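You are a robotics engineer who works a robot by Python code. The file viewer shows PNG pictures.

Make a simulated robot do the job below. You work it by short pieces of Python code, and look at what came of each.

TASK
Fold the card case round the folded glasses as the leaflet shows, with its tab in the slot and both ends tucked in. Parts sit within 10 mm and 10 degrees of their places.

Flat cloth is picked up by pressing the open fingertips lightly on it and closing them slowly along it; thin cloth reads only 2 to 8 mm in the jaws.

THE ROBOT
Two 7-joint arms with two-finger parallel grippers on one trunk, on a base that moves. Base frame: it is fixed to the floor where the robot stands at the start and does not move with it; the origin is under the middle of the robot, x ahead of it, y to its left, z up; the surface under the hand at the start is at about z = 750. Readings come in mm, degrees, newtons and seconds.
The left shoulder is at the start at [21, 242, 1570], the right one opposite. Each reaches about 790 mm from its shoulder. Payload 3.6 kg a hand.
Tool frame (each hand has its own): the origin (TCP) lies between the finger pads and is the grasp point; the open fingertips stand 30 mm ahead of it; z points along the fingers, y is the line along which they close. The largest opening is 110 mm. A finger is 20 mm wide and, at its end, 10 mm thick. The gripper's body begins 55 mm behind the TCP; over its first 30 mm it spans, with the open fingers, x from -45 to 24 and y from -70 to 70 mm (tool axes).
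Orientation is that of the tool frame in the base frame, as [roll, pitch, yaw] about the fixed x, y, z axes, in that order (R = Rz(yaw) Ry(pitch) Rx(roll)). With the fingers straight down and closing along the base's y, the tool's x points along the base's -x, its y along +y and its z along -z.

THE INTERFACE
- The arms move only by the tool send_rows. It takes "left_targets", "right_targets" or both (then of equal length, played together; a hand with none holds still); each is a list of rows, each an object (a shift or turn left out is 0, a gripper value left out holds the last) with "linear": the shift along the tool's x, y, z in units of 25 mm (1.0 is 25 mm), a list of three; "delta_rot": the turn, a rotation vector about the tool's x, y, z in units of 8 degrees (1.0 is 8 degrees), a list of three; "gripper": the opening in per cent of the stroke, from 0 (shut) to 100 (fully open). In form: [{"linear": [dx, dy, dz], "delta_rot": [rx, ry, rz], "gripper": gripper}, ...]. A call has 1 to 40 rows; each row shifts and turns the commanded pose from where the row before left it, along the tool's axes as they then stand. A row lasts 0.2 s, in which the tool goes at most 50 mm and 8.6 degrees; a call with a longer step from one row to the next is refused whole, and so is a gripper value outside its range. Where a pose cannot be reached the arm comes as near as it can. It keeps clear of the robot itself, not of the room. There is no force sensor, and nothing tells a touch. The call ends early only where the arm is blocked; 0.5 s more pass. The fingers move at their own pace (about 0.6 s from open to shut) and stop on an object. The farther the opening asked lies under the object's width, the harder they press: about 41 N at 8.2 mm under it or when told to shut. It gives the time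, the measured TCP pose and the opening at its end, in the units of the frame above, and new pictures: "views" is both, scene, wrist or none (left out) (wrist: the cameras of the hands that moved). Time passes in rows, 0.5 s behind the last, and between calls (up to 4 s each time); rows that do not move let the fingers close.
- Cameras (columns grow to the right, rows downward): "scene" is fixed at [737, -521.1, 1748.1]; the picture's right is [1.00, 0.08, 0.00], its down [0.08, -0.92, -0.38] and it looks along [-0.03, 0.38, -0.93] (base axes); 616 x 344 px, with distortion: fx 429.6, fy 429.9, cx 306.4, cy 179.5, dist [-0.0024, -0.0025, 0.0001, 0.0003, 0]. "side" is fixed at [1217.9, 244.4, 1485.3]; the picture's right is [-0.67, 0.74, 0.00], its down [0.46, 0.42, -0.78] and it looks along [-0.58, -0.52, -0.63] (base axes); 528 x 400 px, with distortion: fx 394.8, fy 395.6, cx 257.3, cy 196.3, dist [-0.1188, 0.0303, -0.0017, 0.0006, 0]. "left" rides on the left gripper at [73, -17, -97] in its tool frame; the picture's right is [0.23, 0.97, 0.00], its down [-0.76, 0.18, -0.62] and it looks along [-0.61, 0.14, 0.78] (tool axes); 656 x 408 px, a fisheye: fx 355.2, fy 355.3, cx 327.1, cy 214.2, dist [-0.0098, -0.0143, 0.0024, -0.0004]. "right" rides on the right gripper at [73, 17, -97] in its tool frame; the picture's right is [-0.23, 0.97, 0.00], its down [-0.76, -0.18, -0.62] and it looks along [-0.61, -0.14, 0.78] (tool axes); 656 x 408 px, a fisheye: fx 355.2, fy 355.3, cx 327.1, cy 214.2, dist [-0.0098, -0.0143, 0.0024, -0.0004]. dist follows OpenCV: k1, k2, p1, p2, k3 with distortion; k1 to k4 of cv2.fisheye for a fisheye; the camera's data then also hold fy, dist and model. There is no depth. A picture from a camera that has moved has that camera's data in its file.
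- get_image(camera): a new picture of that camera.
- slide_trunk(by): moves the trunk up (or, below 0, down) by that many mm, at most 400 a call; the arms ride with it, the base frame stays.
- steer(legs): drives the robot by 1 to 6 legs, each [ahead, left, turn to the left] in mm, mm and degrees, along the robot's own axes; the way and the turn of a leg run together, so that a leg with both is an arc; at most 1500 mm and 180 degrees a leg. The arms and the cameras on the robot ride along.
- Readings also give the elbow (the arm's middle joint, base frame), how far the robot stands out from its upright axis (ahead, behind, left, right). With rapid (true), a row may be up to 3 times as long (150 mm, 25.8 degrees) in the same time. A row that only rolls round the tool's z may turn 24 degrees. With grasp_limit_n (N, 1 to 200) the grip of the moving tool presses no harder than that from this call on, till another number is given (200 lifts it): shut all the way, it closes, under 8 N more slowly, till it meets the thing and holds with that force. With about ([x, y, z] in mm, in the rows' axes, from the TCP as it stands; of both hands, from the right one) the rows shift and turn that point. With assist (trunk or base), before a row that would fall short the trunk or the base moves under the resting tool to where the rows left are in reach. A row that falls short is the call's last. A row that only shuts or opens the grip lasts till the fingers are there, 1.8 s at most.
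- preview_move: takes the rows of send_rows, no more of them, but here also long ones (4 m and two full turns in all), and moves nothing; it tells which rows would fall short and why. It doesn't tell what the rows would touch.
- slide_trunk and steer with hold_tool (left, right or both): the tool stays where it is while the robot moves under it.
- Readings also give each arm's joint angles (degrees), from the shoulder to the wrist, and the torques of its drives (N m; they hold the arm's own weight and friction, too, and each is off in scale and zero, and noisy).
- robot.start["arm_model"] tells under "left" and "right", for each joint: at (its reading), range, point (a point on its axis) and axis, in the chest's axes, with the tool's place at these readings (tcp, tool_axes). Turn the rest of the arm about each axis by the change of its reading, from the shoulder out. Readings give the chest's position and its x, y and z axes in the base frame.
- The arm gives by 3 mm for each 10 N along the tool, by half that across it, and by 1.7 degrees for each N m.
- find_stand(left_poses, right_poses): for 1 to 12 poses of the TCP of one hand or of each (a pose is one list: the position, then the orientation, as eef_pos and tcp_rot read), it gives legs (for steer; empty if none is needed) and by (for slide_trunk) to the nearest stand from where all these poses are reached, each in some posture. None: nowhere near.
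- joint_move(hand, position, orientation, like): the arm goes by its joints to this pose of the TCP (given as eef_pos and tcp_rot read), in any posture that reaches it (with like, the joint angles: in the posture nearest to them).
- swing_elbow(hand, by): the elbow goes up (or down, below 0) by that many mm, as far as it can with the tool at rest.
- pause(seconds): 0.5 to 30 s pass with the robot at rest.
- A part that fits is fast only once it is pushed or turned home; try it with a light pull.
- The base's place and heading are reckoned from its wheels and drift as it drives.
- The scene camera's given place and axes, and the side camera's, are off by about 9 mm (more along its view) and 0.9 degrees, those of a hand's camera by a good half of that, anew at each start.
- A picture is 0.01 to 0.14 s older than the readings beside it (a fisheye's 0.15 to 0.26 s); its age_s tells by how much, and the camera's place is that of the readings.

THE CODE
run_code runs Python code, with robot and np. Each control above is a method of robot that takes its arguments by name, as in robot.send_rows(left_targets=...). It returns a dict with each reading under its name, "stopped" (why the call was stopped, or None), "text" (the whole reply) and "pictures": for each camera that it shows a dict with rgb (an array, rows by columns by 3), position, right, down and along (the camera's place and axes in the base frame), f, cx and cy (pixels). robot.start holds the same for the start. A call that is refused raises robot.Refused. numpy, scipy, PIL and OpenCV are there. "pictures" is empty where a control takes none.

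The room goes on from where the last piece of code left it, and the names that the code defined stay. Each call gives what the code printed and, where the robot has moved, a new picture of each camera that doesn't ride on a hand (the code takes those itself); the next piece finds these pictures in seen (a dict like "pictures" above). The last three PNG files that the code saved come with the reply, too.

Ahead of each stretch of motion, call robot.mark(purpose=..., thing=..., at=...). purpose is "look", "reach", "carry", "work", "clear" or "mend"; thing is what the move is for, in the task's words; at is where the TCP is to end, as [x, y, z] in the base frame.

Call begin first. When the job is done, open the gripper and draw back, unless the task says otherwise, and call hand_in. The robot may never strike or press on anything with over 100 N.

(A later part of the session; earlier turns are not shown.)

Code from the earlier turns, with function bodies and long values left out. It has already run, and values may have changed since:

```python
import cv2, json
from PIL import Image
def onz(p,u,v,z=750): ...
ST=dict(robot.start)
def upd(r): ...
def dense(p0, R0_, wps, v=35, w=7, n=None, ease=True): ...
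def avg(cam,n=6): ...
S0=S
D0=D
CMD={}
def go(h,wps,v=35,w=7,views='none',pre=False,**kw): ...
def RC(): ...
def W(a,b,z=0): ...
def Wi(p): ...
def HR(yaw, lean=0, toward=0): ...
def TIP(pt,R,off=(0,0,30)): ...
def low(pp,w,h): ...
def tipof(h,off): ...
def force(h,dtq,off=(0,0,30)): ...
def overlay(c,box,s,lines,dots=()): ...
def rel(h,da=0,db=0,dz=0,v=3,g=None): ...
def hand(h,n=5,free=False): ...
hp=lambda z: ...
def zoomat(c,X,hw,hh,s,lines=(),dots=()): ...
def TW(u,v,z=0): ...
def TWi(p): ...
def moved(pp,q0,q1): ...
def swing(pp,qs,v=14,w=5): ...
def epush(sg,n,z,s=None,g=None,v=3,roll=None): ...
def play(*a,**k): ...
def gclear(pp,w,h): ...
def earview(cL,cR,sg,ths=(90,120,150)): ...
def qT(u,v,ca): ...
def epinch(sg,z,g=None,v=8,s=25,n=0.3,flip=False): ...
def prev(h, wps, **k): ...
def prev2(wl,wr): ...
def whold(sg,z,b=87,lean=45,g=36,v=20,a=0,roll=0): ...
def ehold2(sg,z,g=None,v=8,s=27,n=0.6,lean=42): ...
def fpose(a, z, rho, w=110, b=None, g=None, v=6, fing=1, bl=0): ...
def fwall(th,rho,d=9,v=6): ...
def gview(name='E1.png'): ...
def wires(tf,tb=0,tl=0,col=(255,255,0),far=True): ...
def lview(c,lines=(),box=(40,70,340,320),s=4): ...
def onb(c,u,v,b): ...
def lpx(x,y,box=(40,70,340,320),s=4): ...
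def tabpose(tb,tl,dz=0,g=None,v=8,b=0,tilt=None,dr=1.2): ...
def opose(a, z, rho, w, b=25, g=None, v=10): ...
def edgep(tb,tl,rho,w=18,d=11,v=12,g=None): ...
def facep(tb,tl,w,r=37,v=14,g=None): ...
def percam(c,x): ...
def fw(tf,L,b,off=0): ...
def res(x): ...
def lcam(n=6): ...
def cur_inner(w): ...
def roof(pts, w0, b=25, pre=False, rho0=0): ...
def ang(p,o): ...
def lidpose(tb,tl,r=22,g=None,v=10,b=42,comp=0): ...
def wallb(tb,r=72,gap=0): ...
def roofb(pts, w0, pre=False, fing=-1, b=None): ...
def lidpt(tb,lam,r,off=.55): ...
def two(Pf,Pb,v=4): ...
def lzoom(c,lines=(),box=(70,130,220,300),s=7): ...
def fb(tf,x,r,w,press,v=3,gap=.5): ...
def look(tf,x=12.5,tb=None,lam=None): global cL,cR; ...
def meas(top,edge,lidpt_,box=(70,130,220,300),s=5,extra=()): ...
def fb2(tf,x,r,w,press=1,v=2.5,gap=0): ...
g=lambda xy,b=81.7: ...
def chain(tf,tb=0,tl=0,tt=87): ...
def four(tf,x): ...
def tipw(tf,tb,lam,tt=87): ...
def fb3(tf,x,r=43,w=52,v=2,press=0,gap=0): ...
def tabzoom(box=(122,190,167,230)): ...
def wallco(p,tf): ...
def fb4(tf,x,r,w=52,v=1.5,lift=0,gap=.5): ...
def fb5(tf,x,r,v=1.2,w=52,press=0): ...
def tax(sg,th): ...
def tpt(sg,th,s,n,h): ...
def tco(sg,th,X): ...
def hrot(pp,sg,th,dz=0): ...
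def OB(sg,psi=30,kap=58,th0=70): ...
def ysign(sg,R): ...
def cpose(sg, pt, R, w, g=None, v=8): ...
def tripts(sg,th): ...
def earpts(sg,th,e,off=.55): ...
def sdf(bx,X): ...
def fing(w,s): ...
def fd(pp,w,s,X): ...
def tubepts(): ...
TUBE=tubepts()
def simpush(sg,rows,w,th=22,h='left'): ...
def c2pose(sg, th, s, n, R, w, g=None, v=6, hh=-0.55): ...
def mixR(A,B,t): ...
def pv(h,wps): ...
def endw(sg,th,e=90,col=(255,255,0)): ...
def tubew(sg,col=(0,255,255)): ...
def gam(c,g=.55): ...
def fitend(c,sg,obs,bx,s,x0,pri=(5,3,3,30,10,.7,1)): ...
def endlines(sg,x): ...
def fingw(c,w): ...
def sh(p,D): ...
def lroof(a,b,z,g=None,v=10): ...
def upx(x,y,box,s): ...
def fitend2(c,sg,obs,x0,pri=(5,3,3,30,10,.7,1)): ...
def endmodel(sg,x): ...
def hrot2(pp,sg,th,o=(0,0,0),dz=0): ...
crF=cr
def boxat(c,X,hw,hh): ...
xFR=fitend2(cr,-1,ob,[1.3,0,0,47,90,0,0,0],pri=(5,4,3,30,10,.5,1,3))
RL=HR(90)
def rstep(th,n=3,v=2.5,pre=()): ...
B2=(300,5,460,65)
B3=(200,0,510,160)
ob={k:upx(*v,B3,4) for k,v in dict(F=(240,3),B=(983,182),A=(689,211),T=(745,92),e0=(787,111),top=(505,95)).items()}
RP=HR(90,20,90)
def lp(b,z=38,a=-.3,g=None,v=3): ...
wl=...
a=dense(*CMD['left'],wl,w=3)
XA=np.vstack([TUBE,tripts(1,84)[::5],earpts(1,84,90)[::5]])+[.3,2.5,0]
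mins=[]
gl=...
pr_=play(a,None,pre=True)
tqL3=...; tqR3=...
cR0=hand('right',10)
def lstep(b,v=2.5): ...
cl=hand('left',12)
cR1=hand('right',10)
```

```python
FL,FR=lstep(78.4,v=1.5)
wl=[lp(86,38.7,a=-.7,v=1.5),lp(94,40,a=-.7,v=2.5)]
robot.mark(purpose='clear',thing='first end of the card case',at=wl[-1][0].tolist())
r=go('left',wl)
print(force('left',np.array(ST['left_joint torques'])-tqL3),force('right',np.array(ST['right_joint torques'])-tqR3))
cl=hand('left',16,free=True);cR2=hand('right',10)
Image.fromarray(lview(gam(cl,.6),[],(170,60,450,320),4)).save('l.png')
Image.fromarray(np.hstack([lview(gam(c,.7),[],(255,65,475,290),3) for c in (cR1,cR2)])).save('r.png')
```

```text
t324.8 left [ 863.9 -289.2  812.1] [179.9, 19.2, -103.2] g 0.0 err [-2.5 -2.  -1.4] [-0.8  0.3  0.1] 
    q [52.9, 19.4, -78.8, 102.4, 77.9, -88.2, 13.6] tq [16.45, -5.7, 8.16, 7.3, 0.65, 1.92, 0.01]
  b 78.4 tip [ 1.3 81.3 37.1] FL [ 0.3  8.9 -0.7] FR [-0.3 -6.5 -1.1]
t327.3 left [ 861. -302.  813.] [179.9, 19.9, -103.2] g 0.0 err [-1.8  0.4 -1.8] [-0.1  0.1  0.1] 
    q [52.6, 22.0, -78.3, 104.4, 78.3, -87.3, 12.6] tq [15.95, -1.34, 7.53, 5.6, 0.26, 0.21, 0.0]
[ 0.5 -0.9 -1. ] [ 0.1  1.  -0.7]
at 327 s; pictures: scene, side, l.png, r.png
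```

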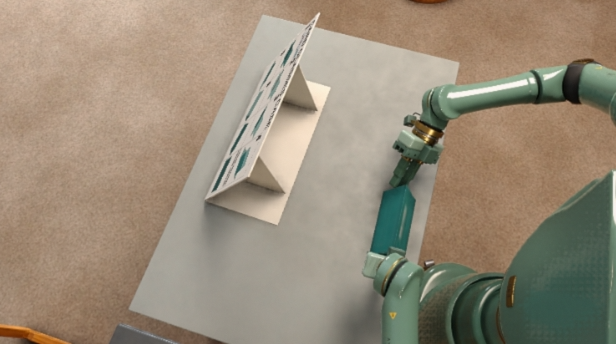

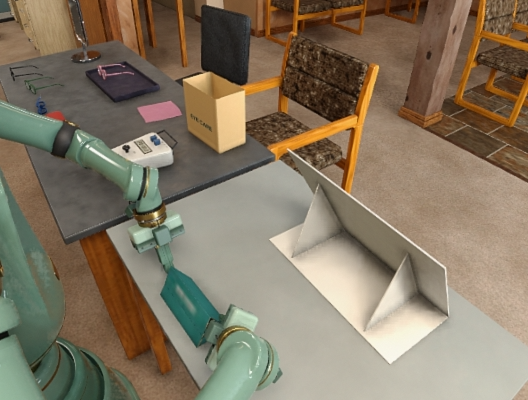

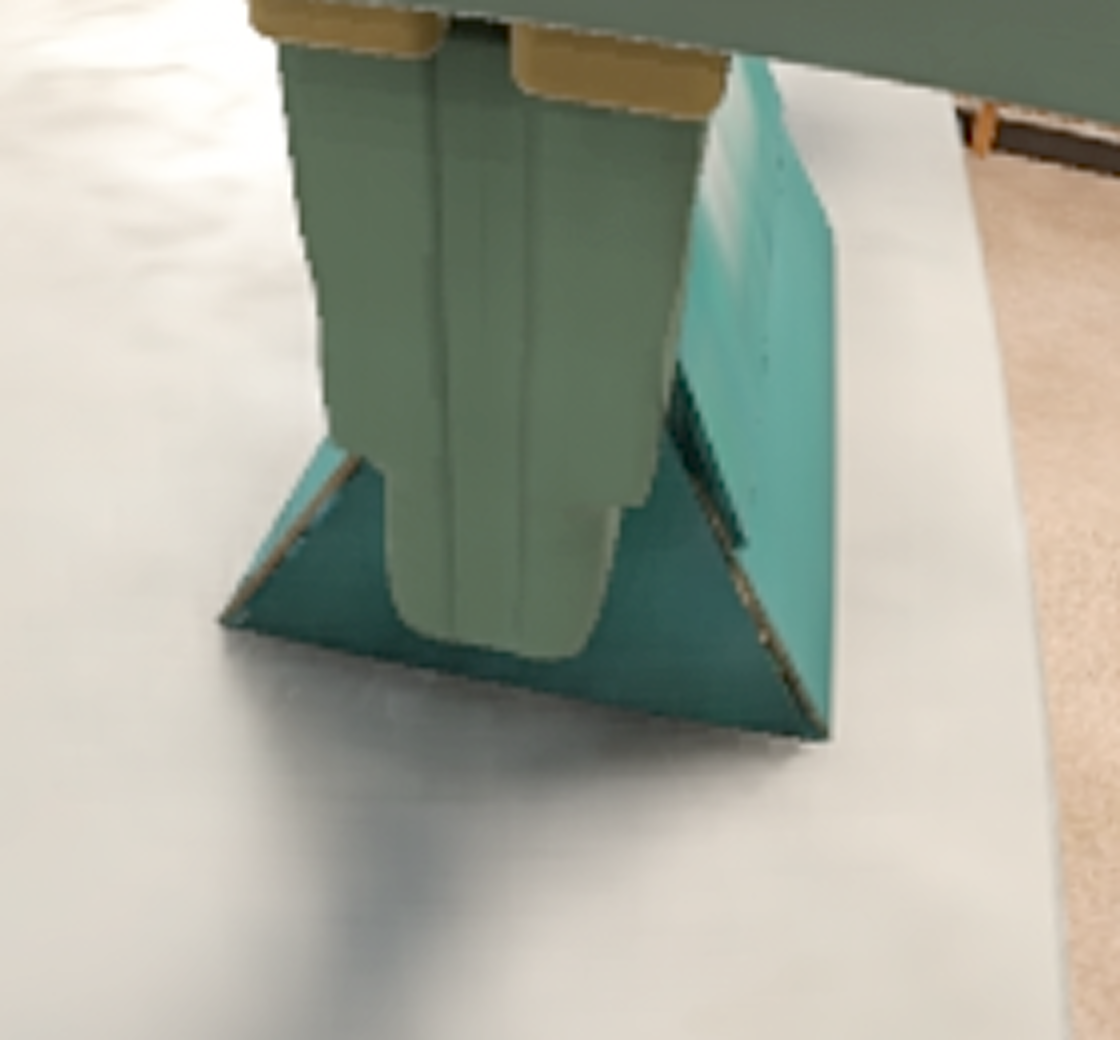

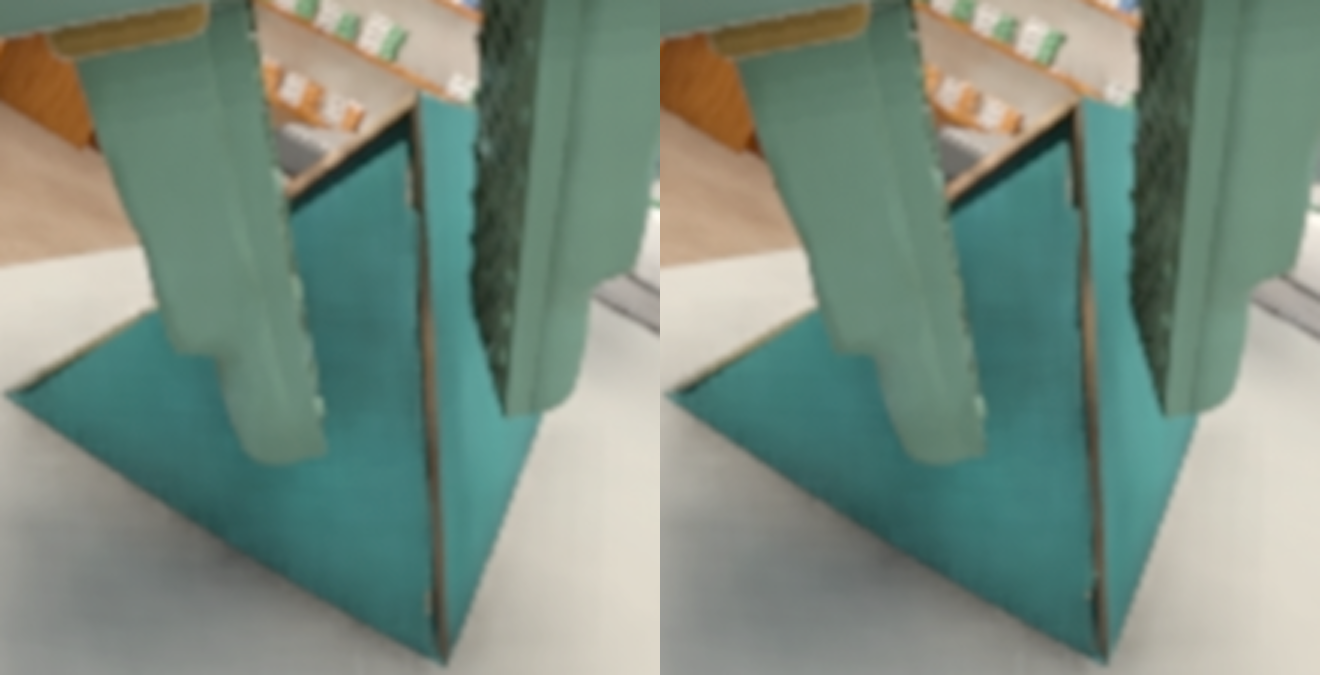

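```python
Rr0=CMD['right'][1];RF=mixR(Rr0,HR(-90),.6)
wl=[rel('left',0,4,0,v=3),rel('left',0,22,8,v=10),(TIP((-5,135,100),RP),RP,None,25),(TIP((-10,150,165),RP),RP,110,28)]
wr=[rel('right',0,-5,0,v=2.5),rel('right',-1,-28,6,v=10),(TIP((-3,-130,100),mixR(Rr0,RF,.5)),mixR(Rr0,RF,.5),None,25),(TIP((-10,-140,165),RF),RF,110,28)]
a=dense(*CMD['left'],wl);b=dense(*CMD['right'],wr);n=max(len(a),len(b));a=dense(*CMD['left'],wl,n=n);b=dense(*CMD['right'],wr,n=n)
XA=np.vstack([TUBE,tripts(1,89)[::9],tripts(-1,89)[::9]])+[1,3,0];gl,gr=0,22;mins=[]
for p_,q_ in zip(a,b):
    gl=p_[2] or gl;gr=q_[2] or gr
    mins.append([fd(p_,gl,1,XA)[0],fd(p_,gl,-1,XA)[0],fd(q_,gr,1,XA)[0],fd(q_,gr,-1,XA)[0]])
print(np.array(mins).round(0).T)
pr_=play(a,b,pre=True)
if np.array(mins).min()>1 and 'every row is in reach' in pr_['text']:
    robot.mark(purpose='clear',thing='finished card case',at=wl[-1][0].tolist())
    r=play(a,b)
    clX=hand('left',20,free=True);crX=hand('right',20,free=True)
    Image.fromarray(np.hstack([zoomat(gam(clX,.7),W(0,40,35),100,100,4),zoomat(gam(crX,.8),W(0,-40,35),100,100,4)])).save('h.png')
```

```text
[[  9.  12.  18.  25.  31.  36.  45.  79.  94. 112. 120.]
 [  9.  12.  18.  25.  31.  36.  45.  86. 102. 120. 128.]
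 [  4.   6.  11.  21.  30.  36.  45.  82.  96. 114. 122.]
 [  3.   3.   6.  15.  24.  31.  42.  77.  95. 113. 121.]]
PRE: every row is in reach
t329.9 left [ 860.2 -350.   941.7] [179.9, 19.9, -102.9] g 109.9 err [-0.9 -0.2 -1.5] [-0.1  0.1  0.4] 
    q [66.9, 32.0, -74.3, 123.6, 99.2, -99.3, 26.8] tq [16.06, -0.22, 8.17, 2.79, 0.16, 0.34, -0.09]
t329.9 right [934.4 -48.6 942.9] [-166.9, 15.2, 91.9] g 109.8 err [-2.1  1.1 -0.3] [0.  0.3 0.1] 
    q [24.2, 71.0, -26.9, 133.4, 102.7, -91.4, -27.6] tq [7.76, 8.14, 5.55, 1.39, 0.03, 0.16, -0.23]
at 330 s; pictures: scene, side, h.png
```

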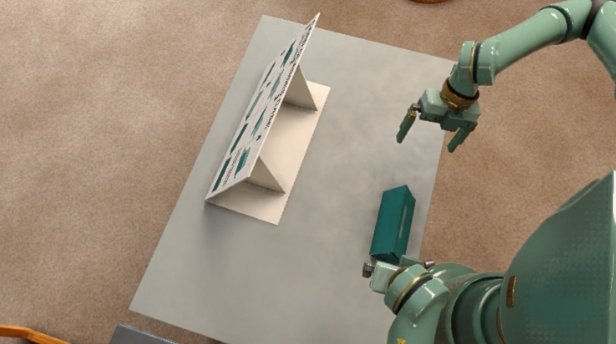

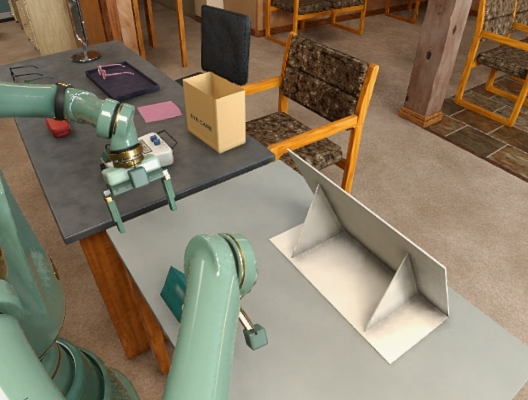

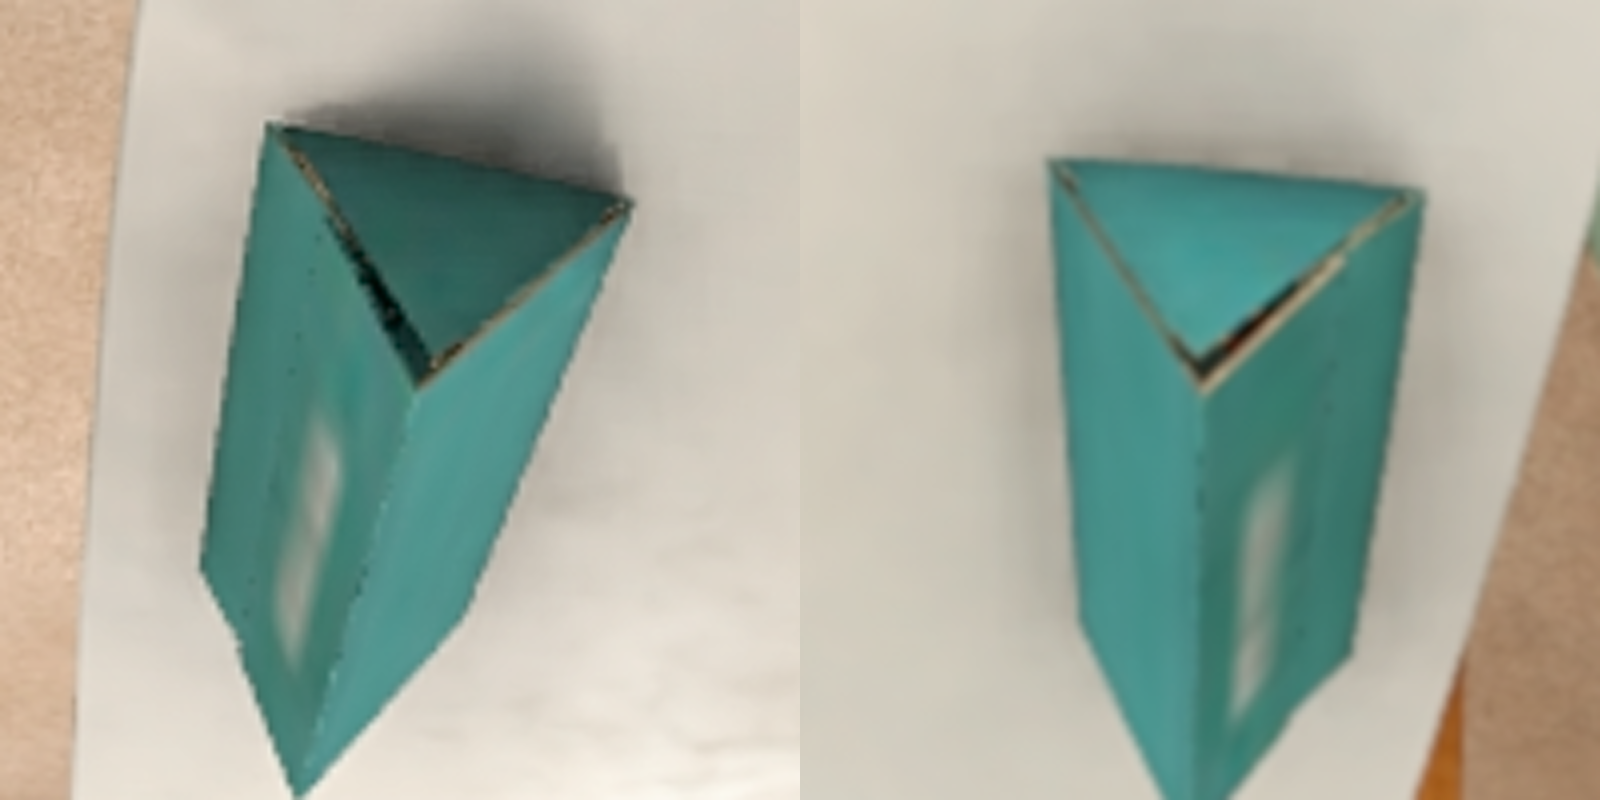

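```python
r=upd(robot.pause(seconds=20))
clY=hand('left',20,free=True);crY=hand('right',20,free=True)
bL=boxat(clX,W(0,84,32),56,44);bR=boxat(crX,W(0,-79,32),56,44);print(bL,bR)
Image.fromarray(np.vstack([np.hstack([overlay(gam(c,.7),bL,7,[]) for c in(clX,clY)]),np.hstack([overlay(gam(c,.85),bR,7,[]) for c in(crX,crY)])])).save('h.png')
hb=boxat(clX,W(0,40,35),100,100)
fitend2(clX,1,{k:upx(*v,hb,4) for k,v in dict(F=(270,126),B=(631,203),A=(418,387),T=(431,367),F2=(201,570),B2=(465,618)).items()},[0,3,0,88,90,0,0,0],pri=(5,4,3,30,10,.5,1,3))
hb=boxat(crX,W(0,-40,35),100,100)
fitend2(crX,-1,{k:upx(v[0]-800,v[1],hb,4) for k,v in dict(B=(1051,160),F=(1422,192),A=(1204,389),T=(1198,364),B2=(1082,622),F2=(1352,655)).items()},[0,3,0,88,90,0,0,0],pri=(5,4,3,30,10,.5,1,3))
# glasses, as last seen through the open end
bF=np.array([290,34,402,130])
for nm,uv,z in(('hinge corner',(798,760),5),('temple bend',(500,950),10)):
    print(nm,Wi(onz(crF,*upx(*uv,bF,12),750+xFR[2]+z))-xFR[:3])
cs=avg('scene',8);cd=avg('side',8)
Image.fromarray(np.hstack([cv2.resize(S0['rgb'],None,fx=1.3,fy=1.3),cv2.resize(cs['rgb'],None,fx=1.3,fy=1.3)])).save('s.png')
Image.fromarray(np.hstack([cv2.resize(D0['rgb'],None,fx=1.5,fy=1.5),cv2.resize(cd['rgb'],None,fx=1.5,fy=1.5)])).save('d.png')
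```

```text
[274  55 386 143] [294  45 406 133]
da,db,dz,th,e,no,roll [-0.7  1.  -0.4 89.8 90.  -0.   0.3  0.4] rms 0.22724836489298675
da,db,dz,th,e,no,roll [-1.4  5.1 -1.8 89.5 90.   0.   0.5  0.5] rms 0.2531867042568984
hinge corner [ -7.1 -68.5   5. ]
temple bend [ 15.6 -53.7  10. ]
at 350 s; pictures: scene, side, h.png, s.png, d.png
```

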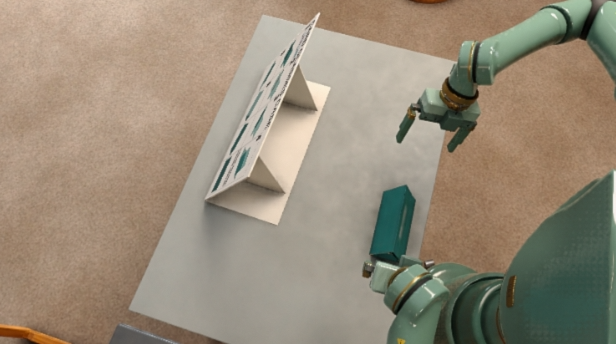

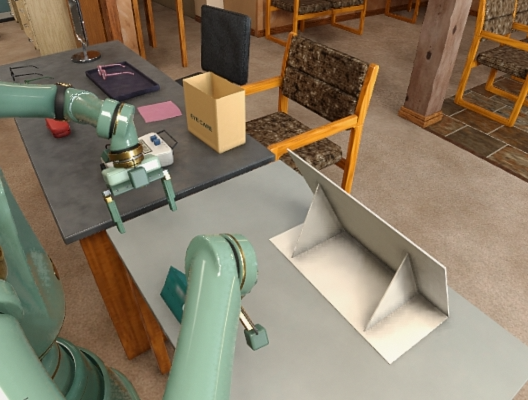

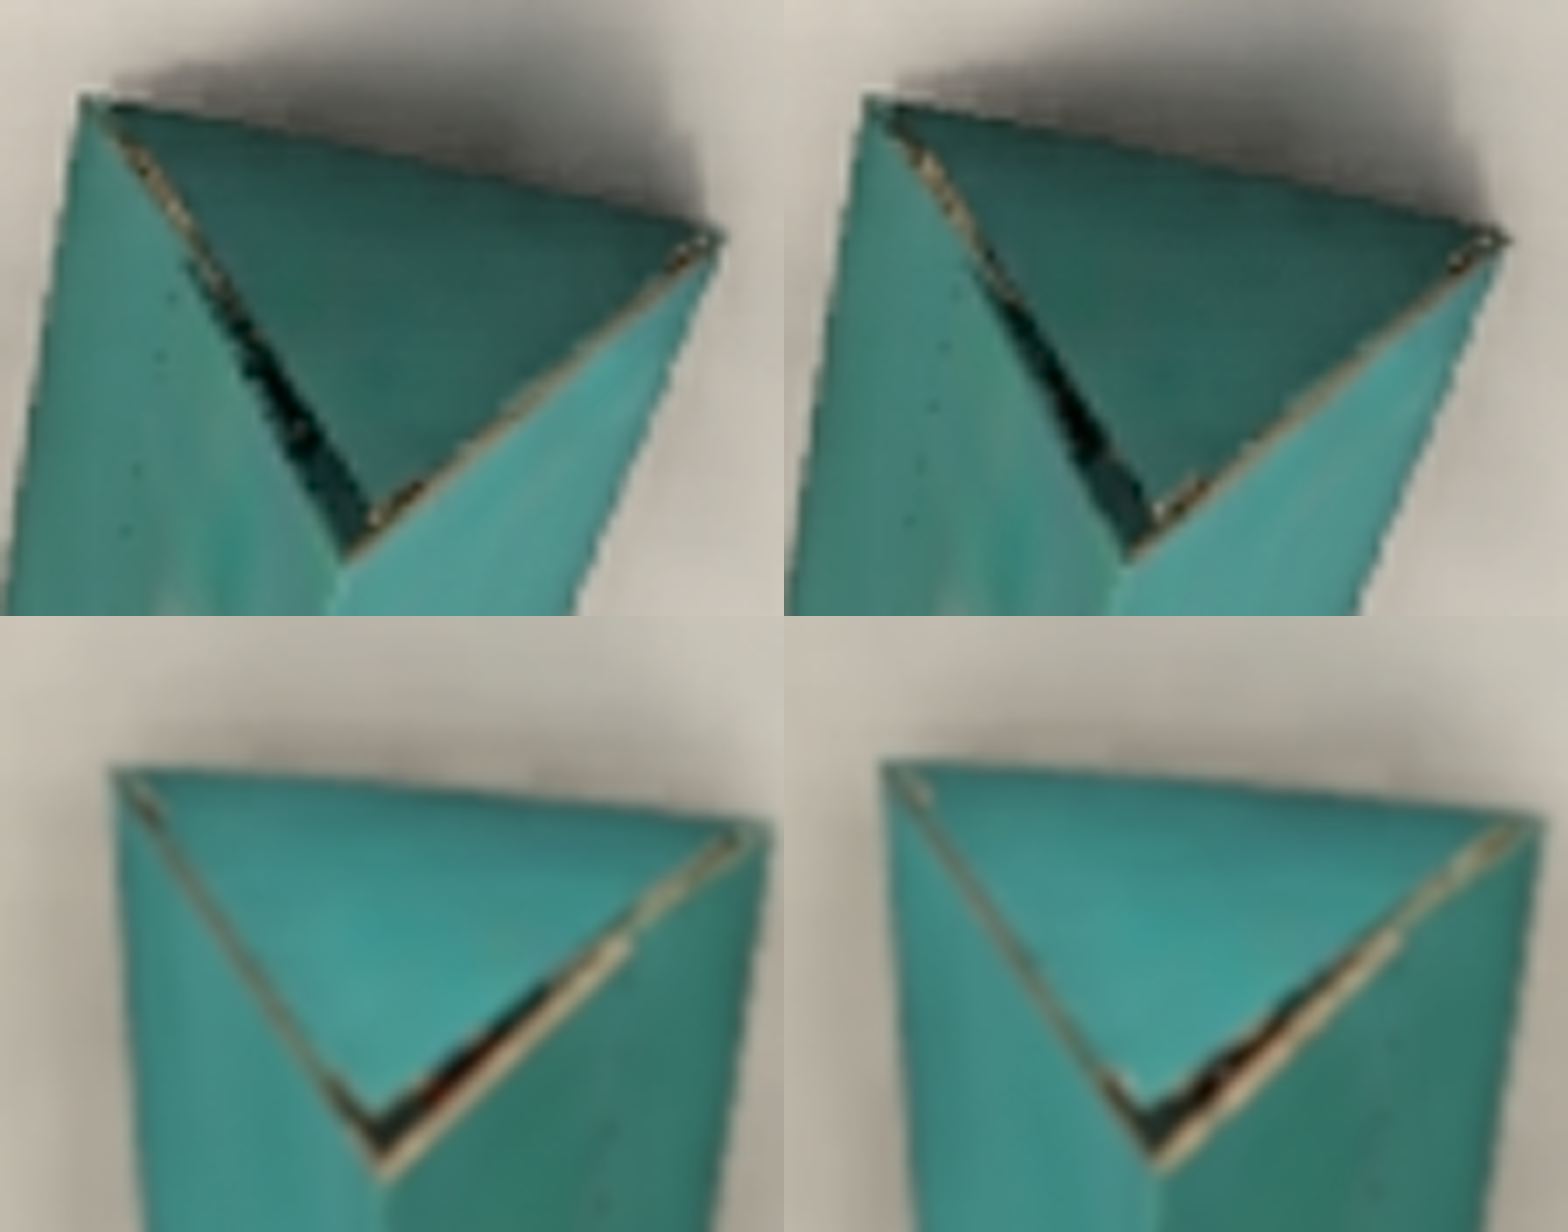

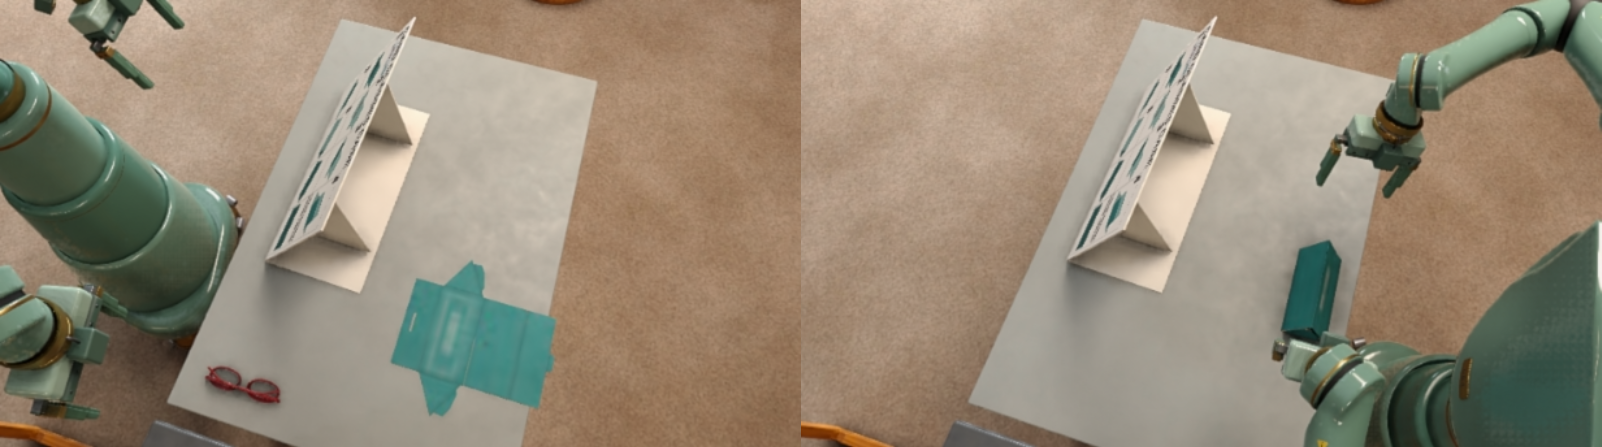

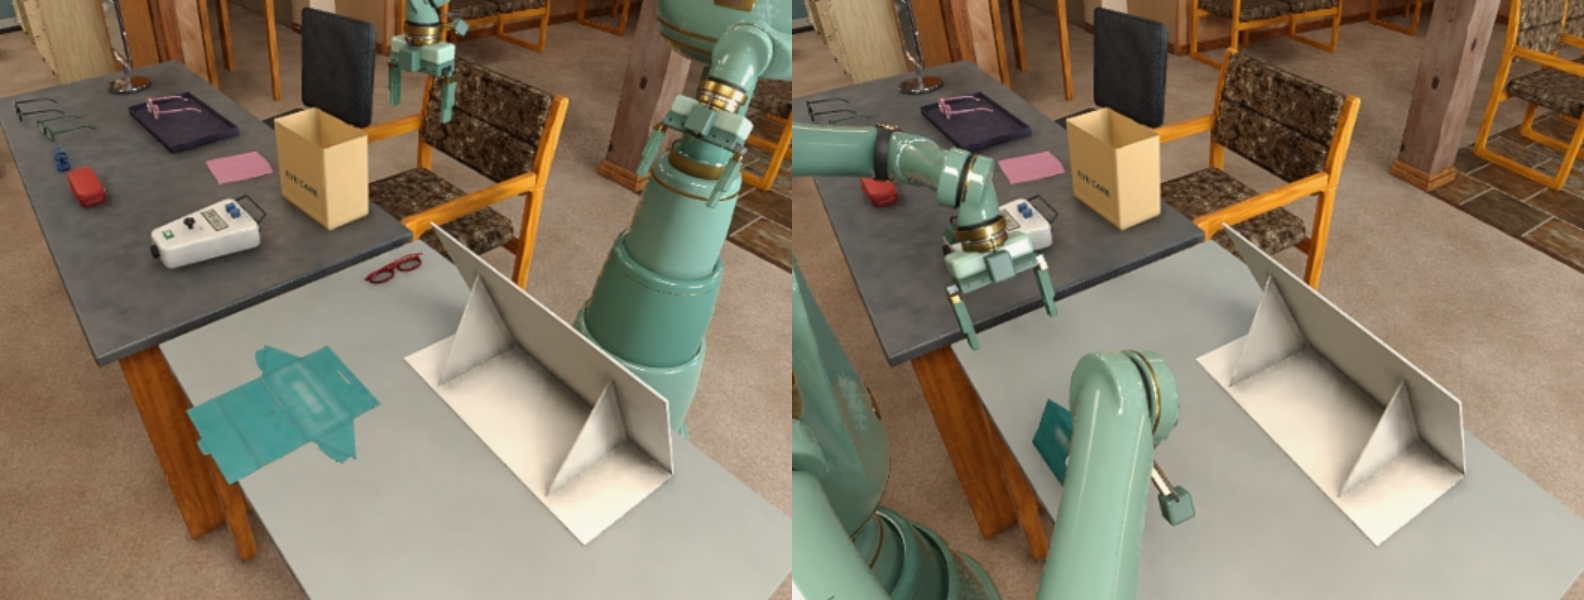

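Request:
hand_in()

```text
Handed in.
```

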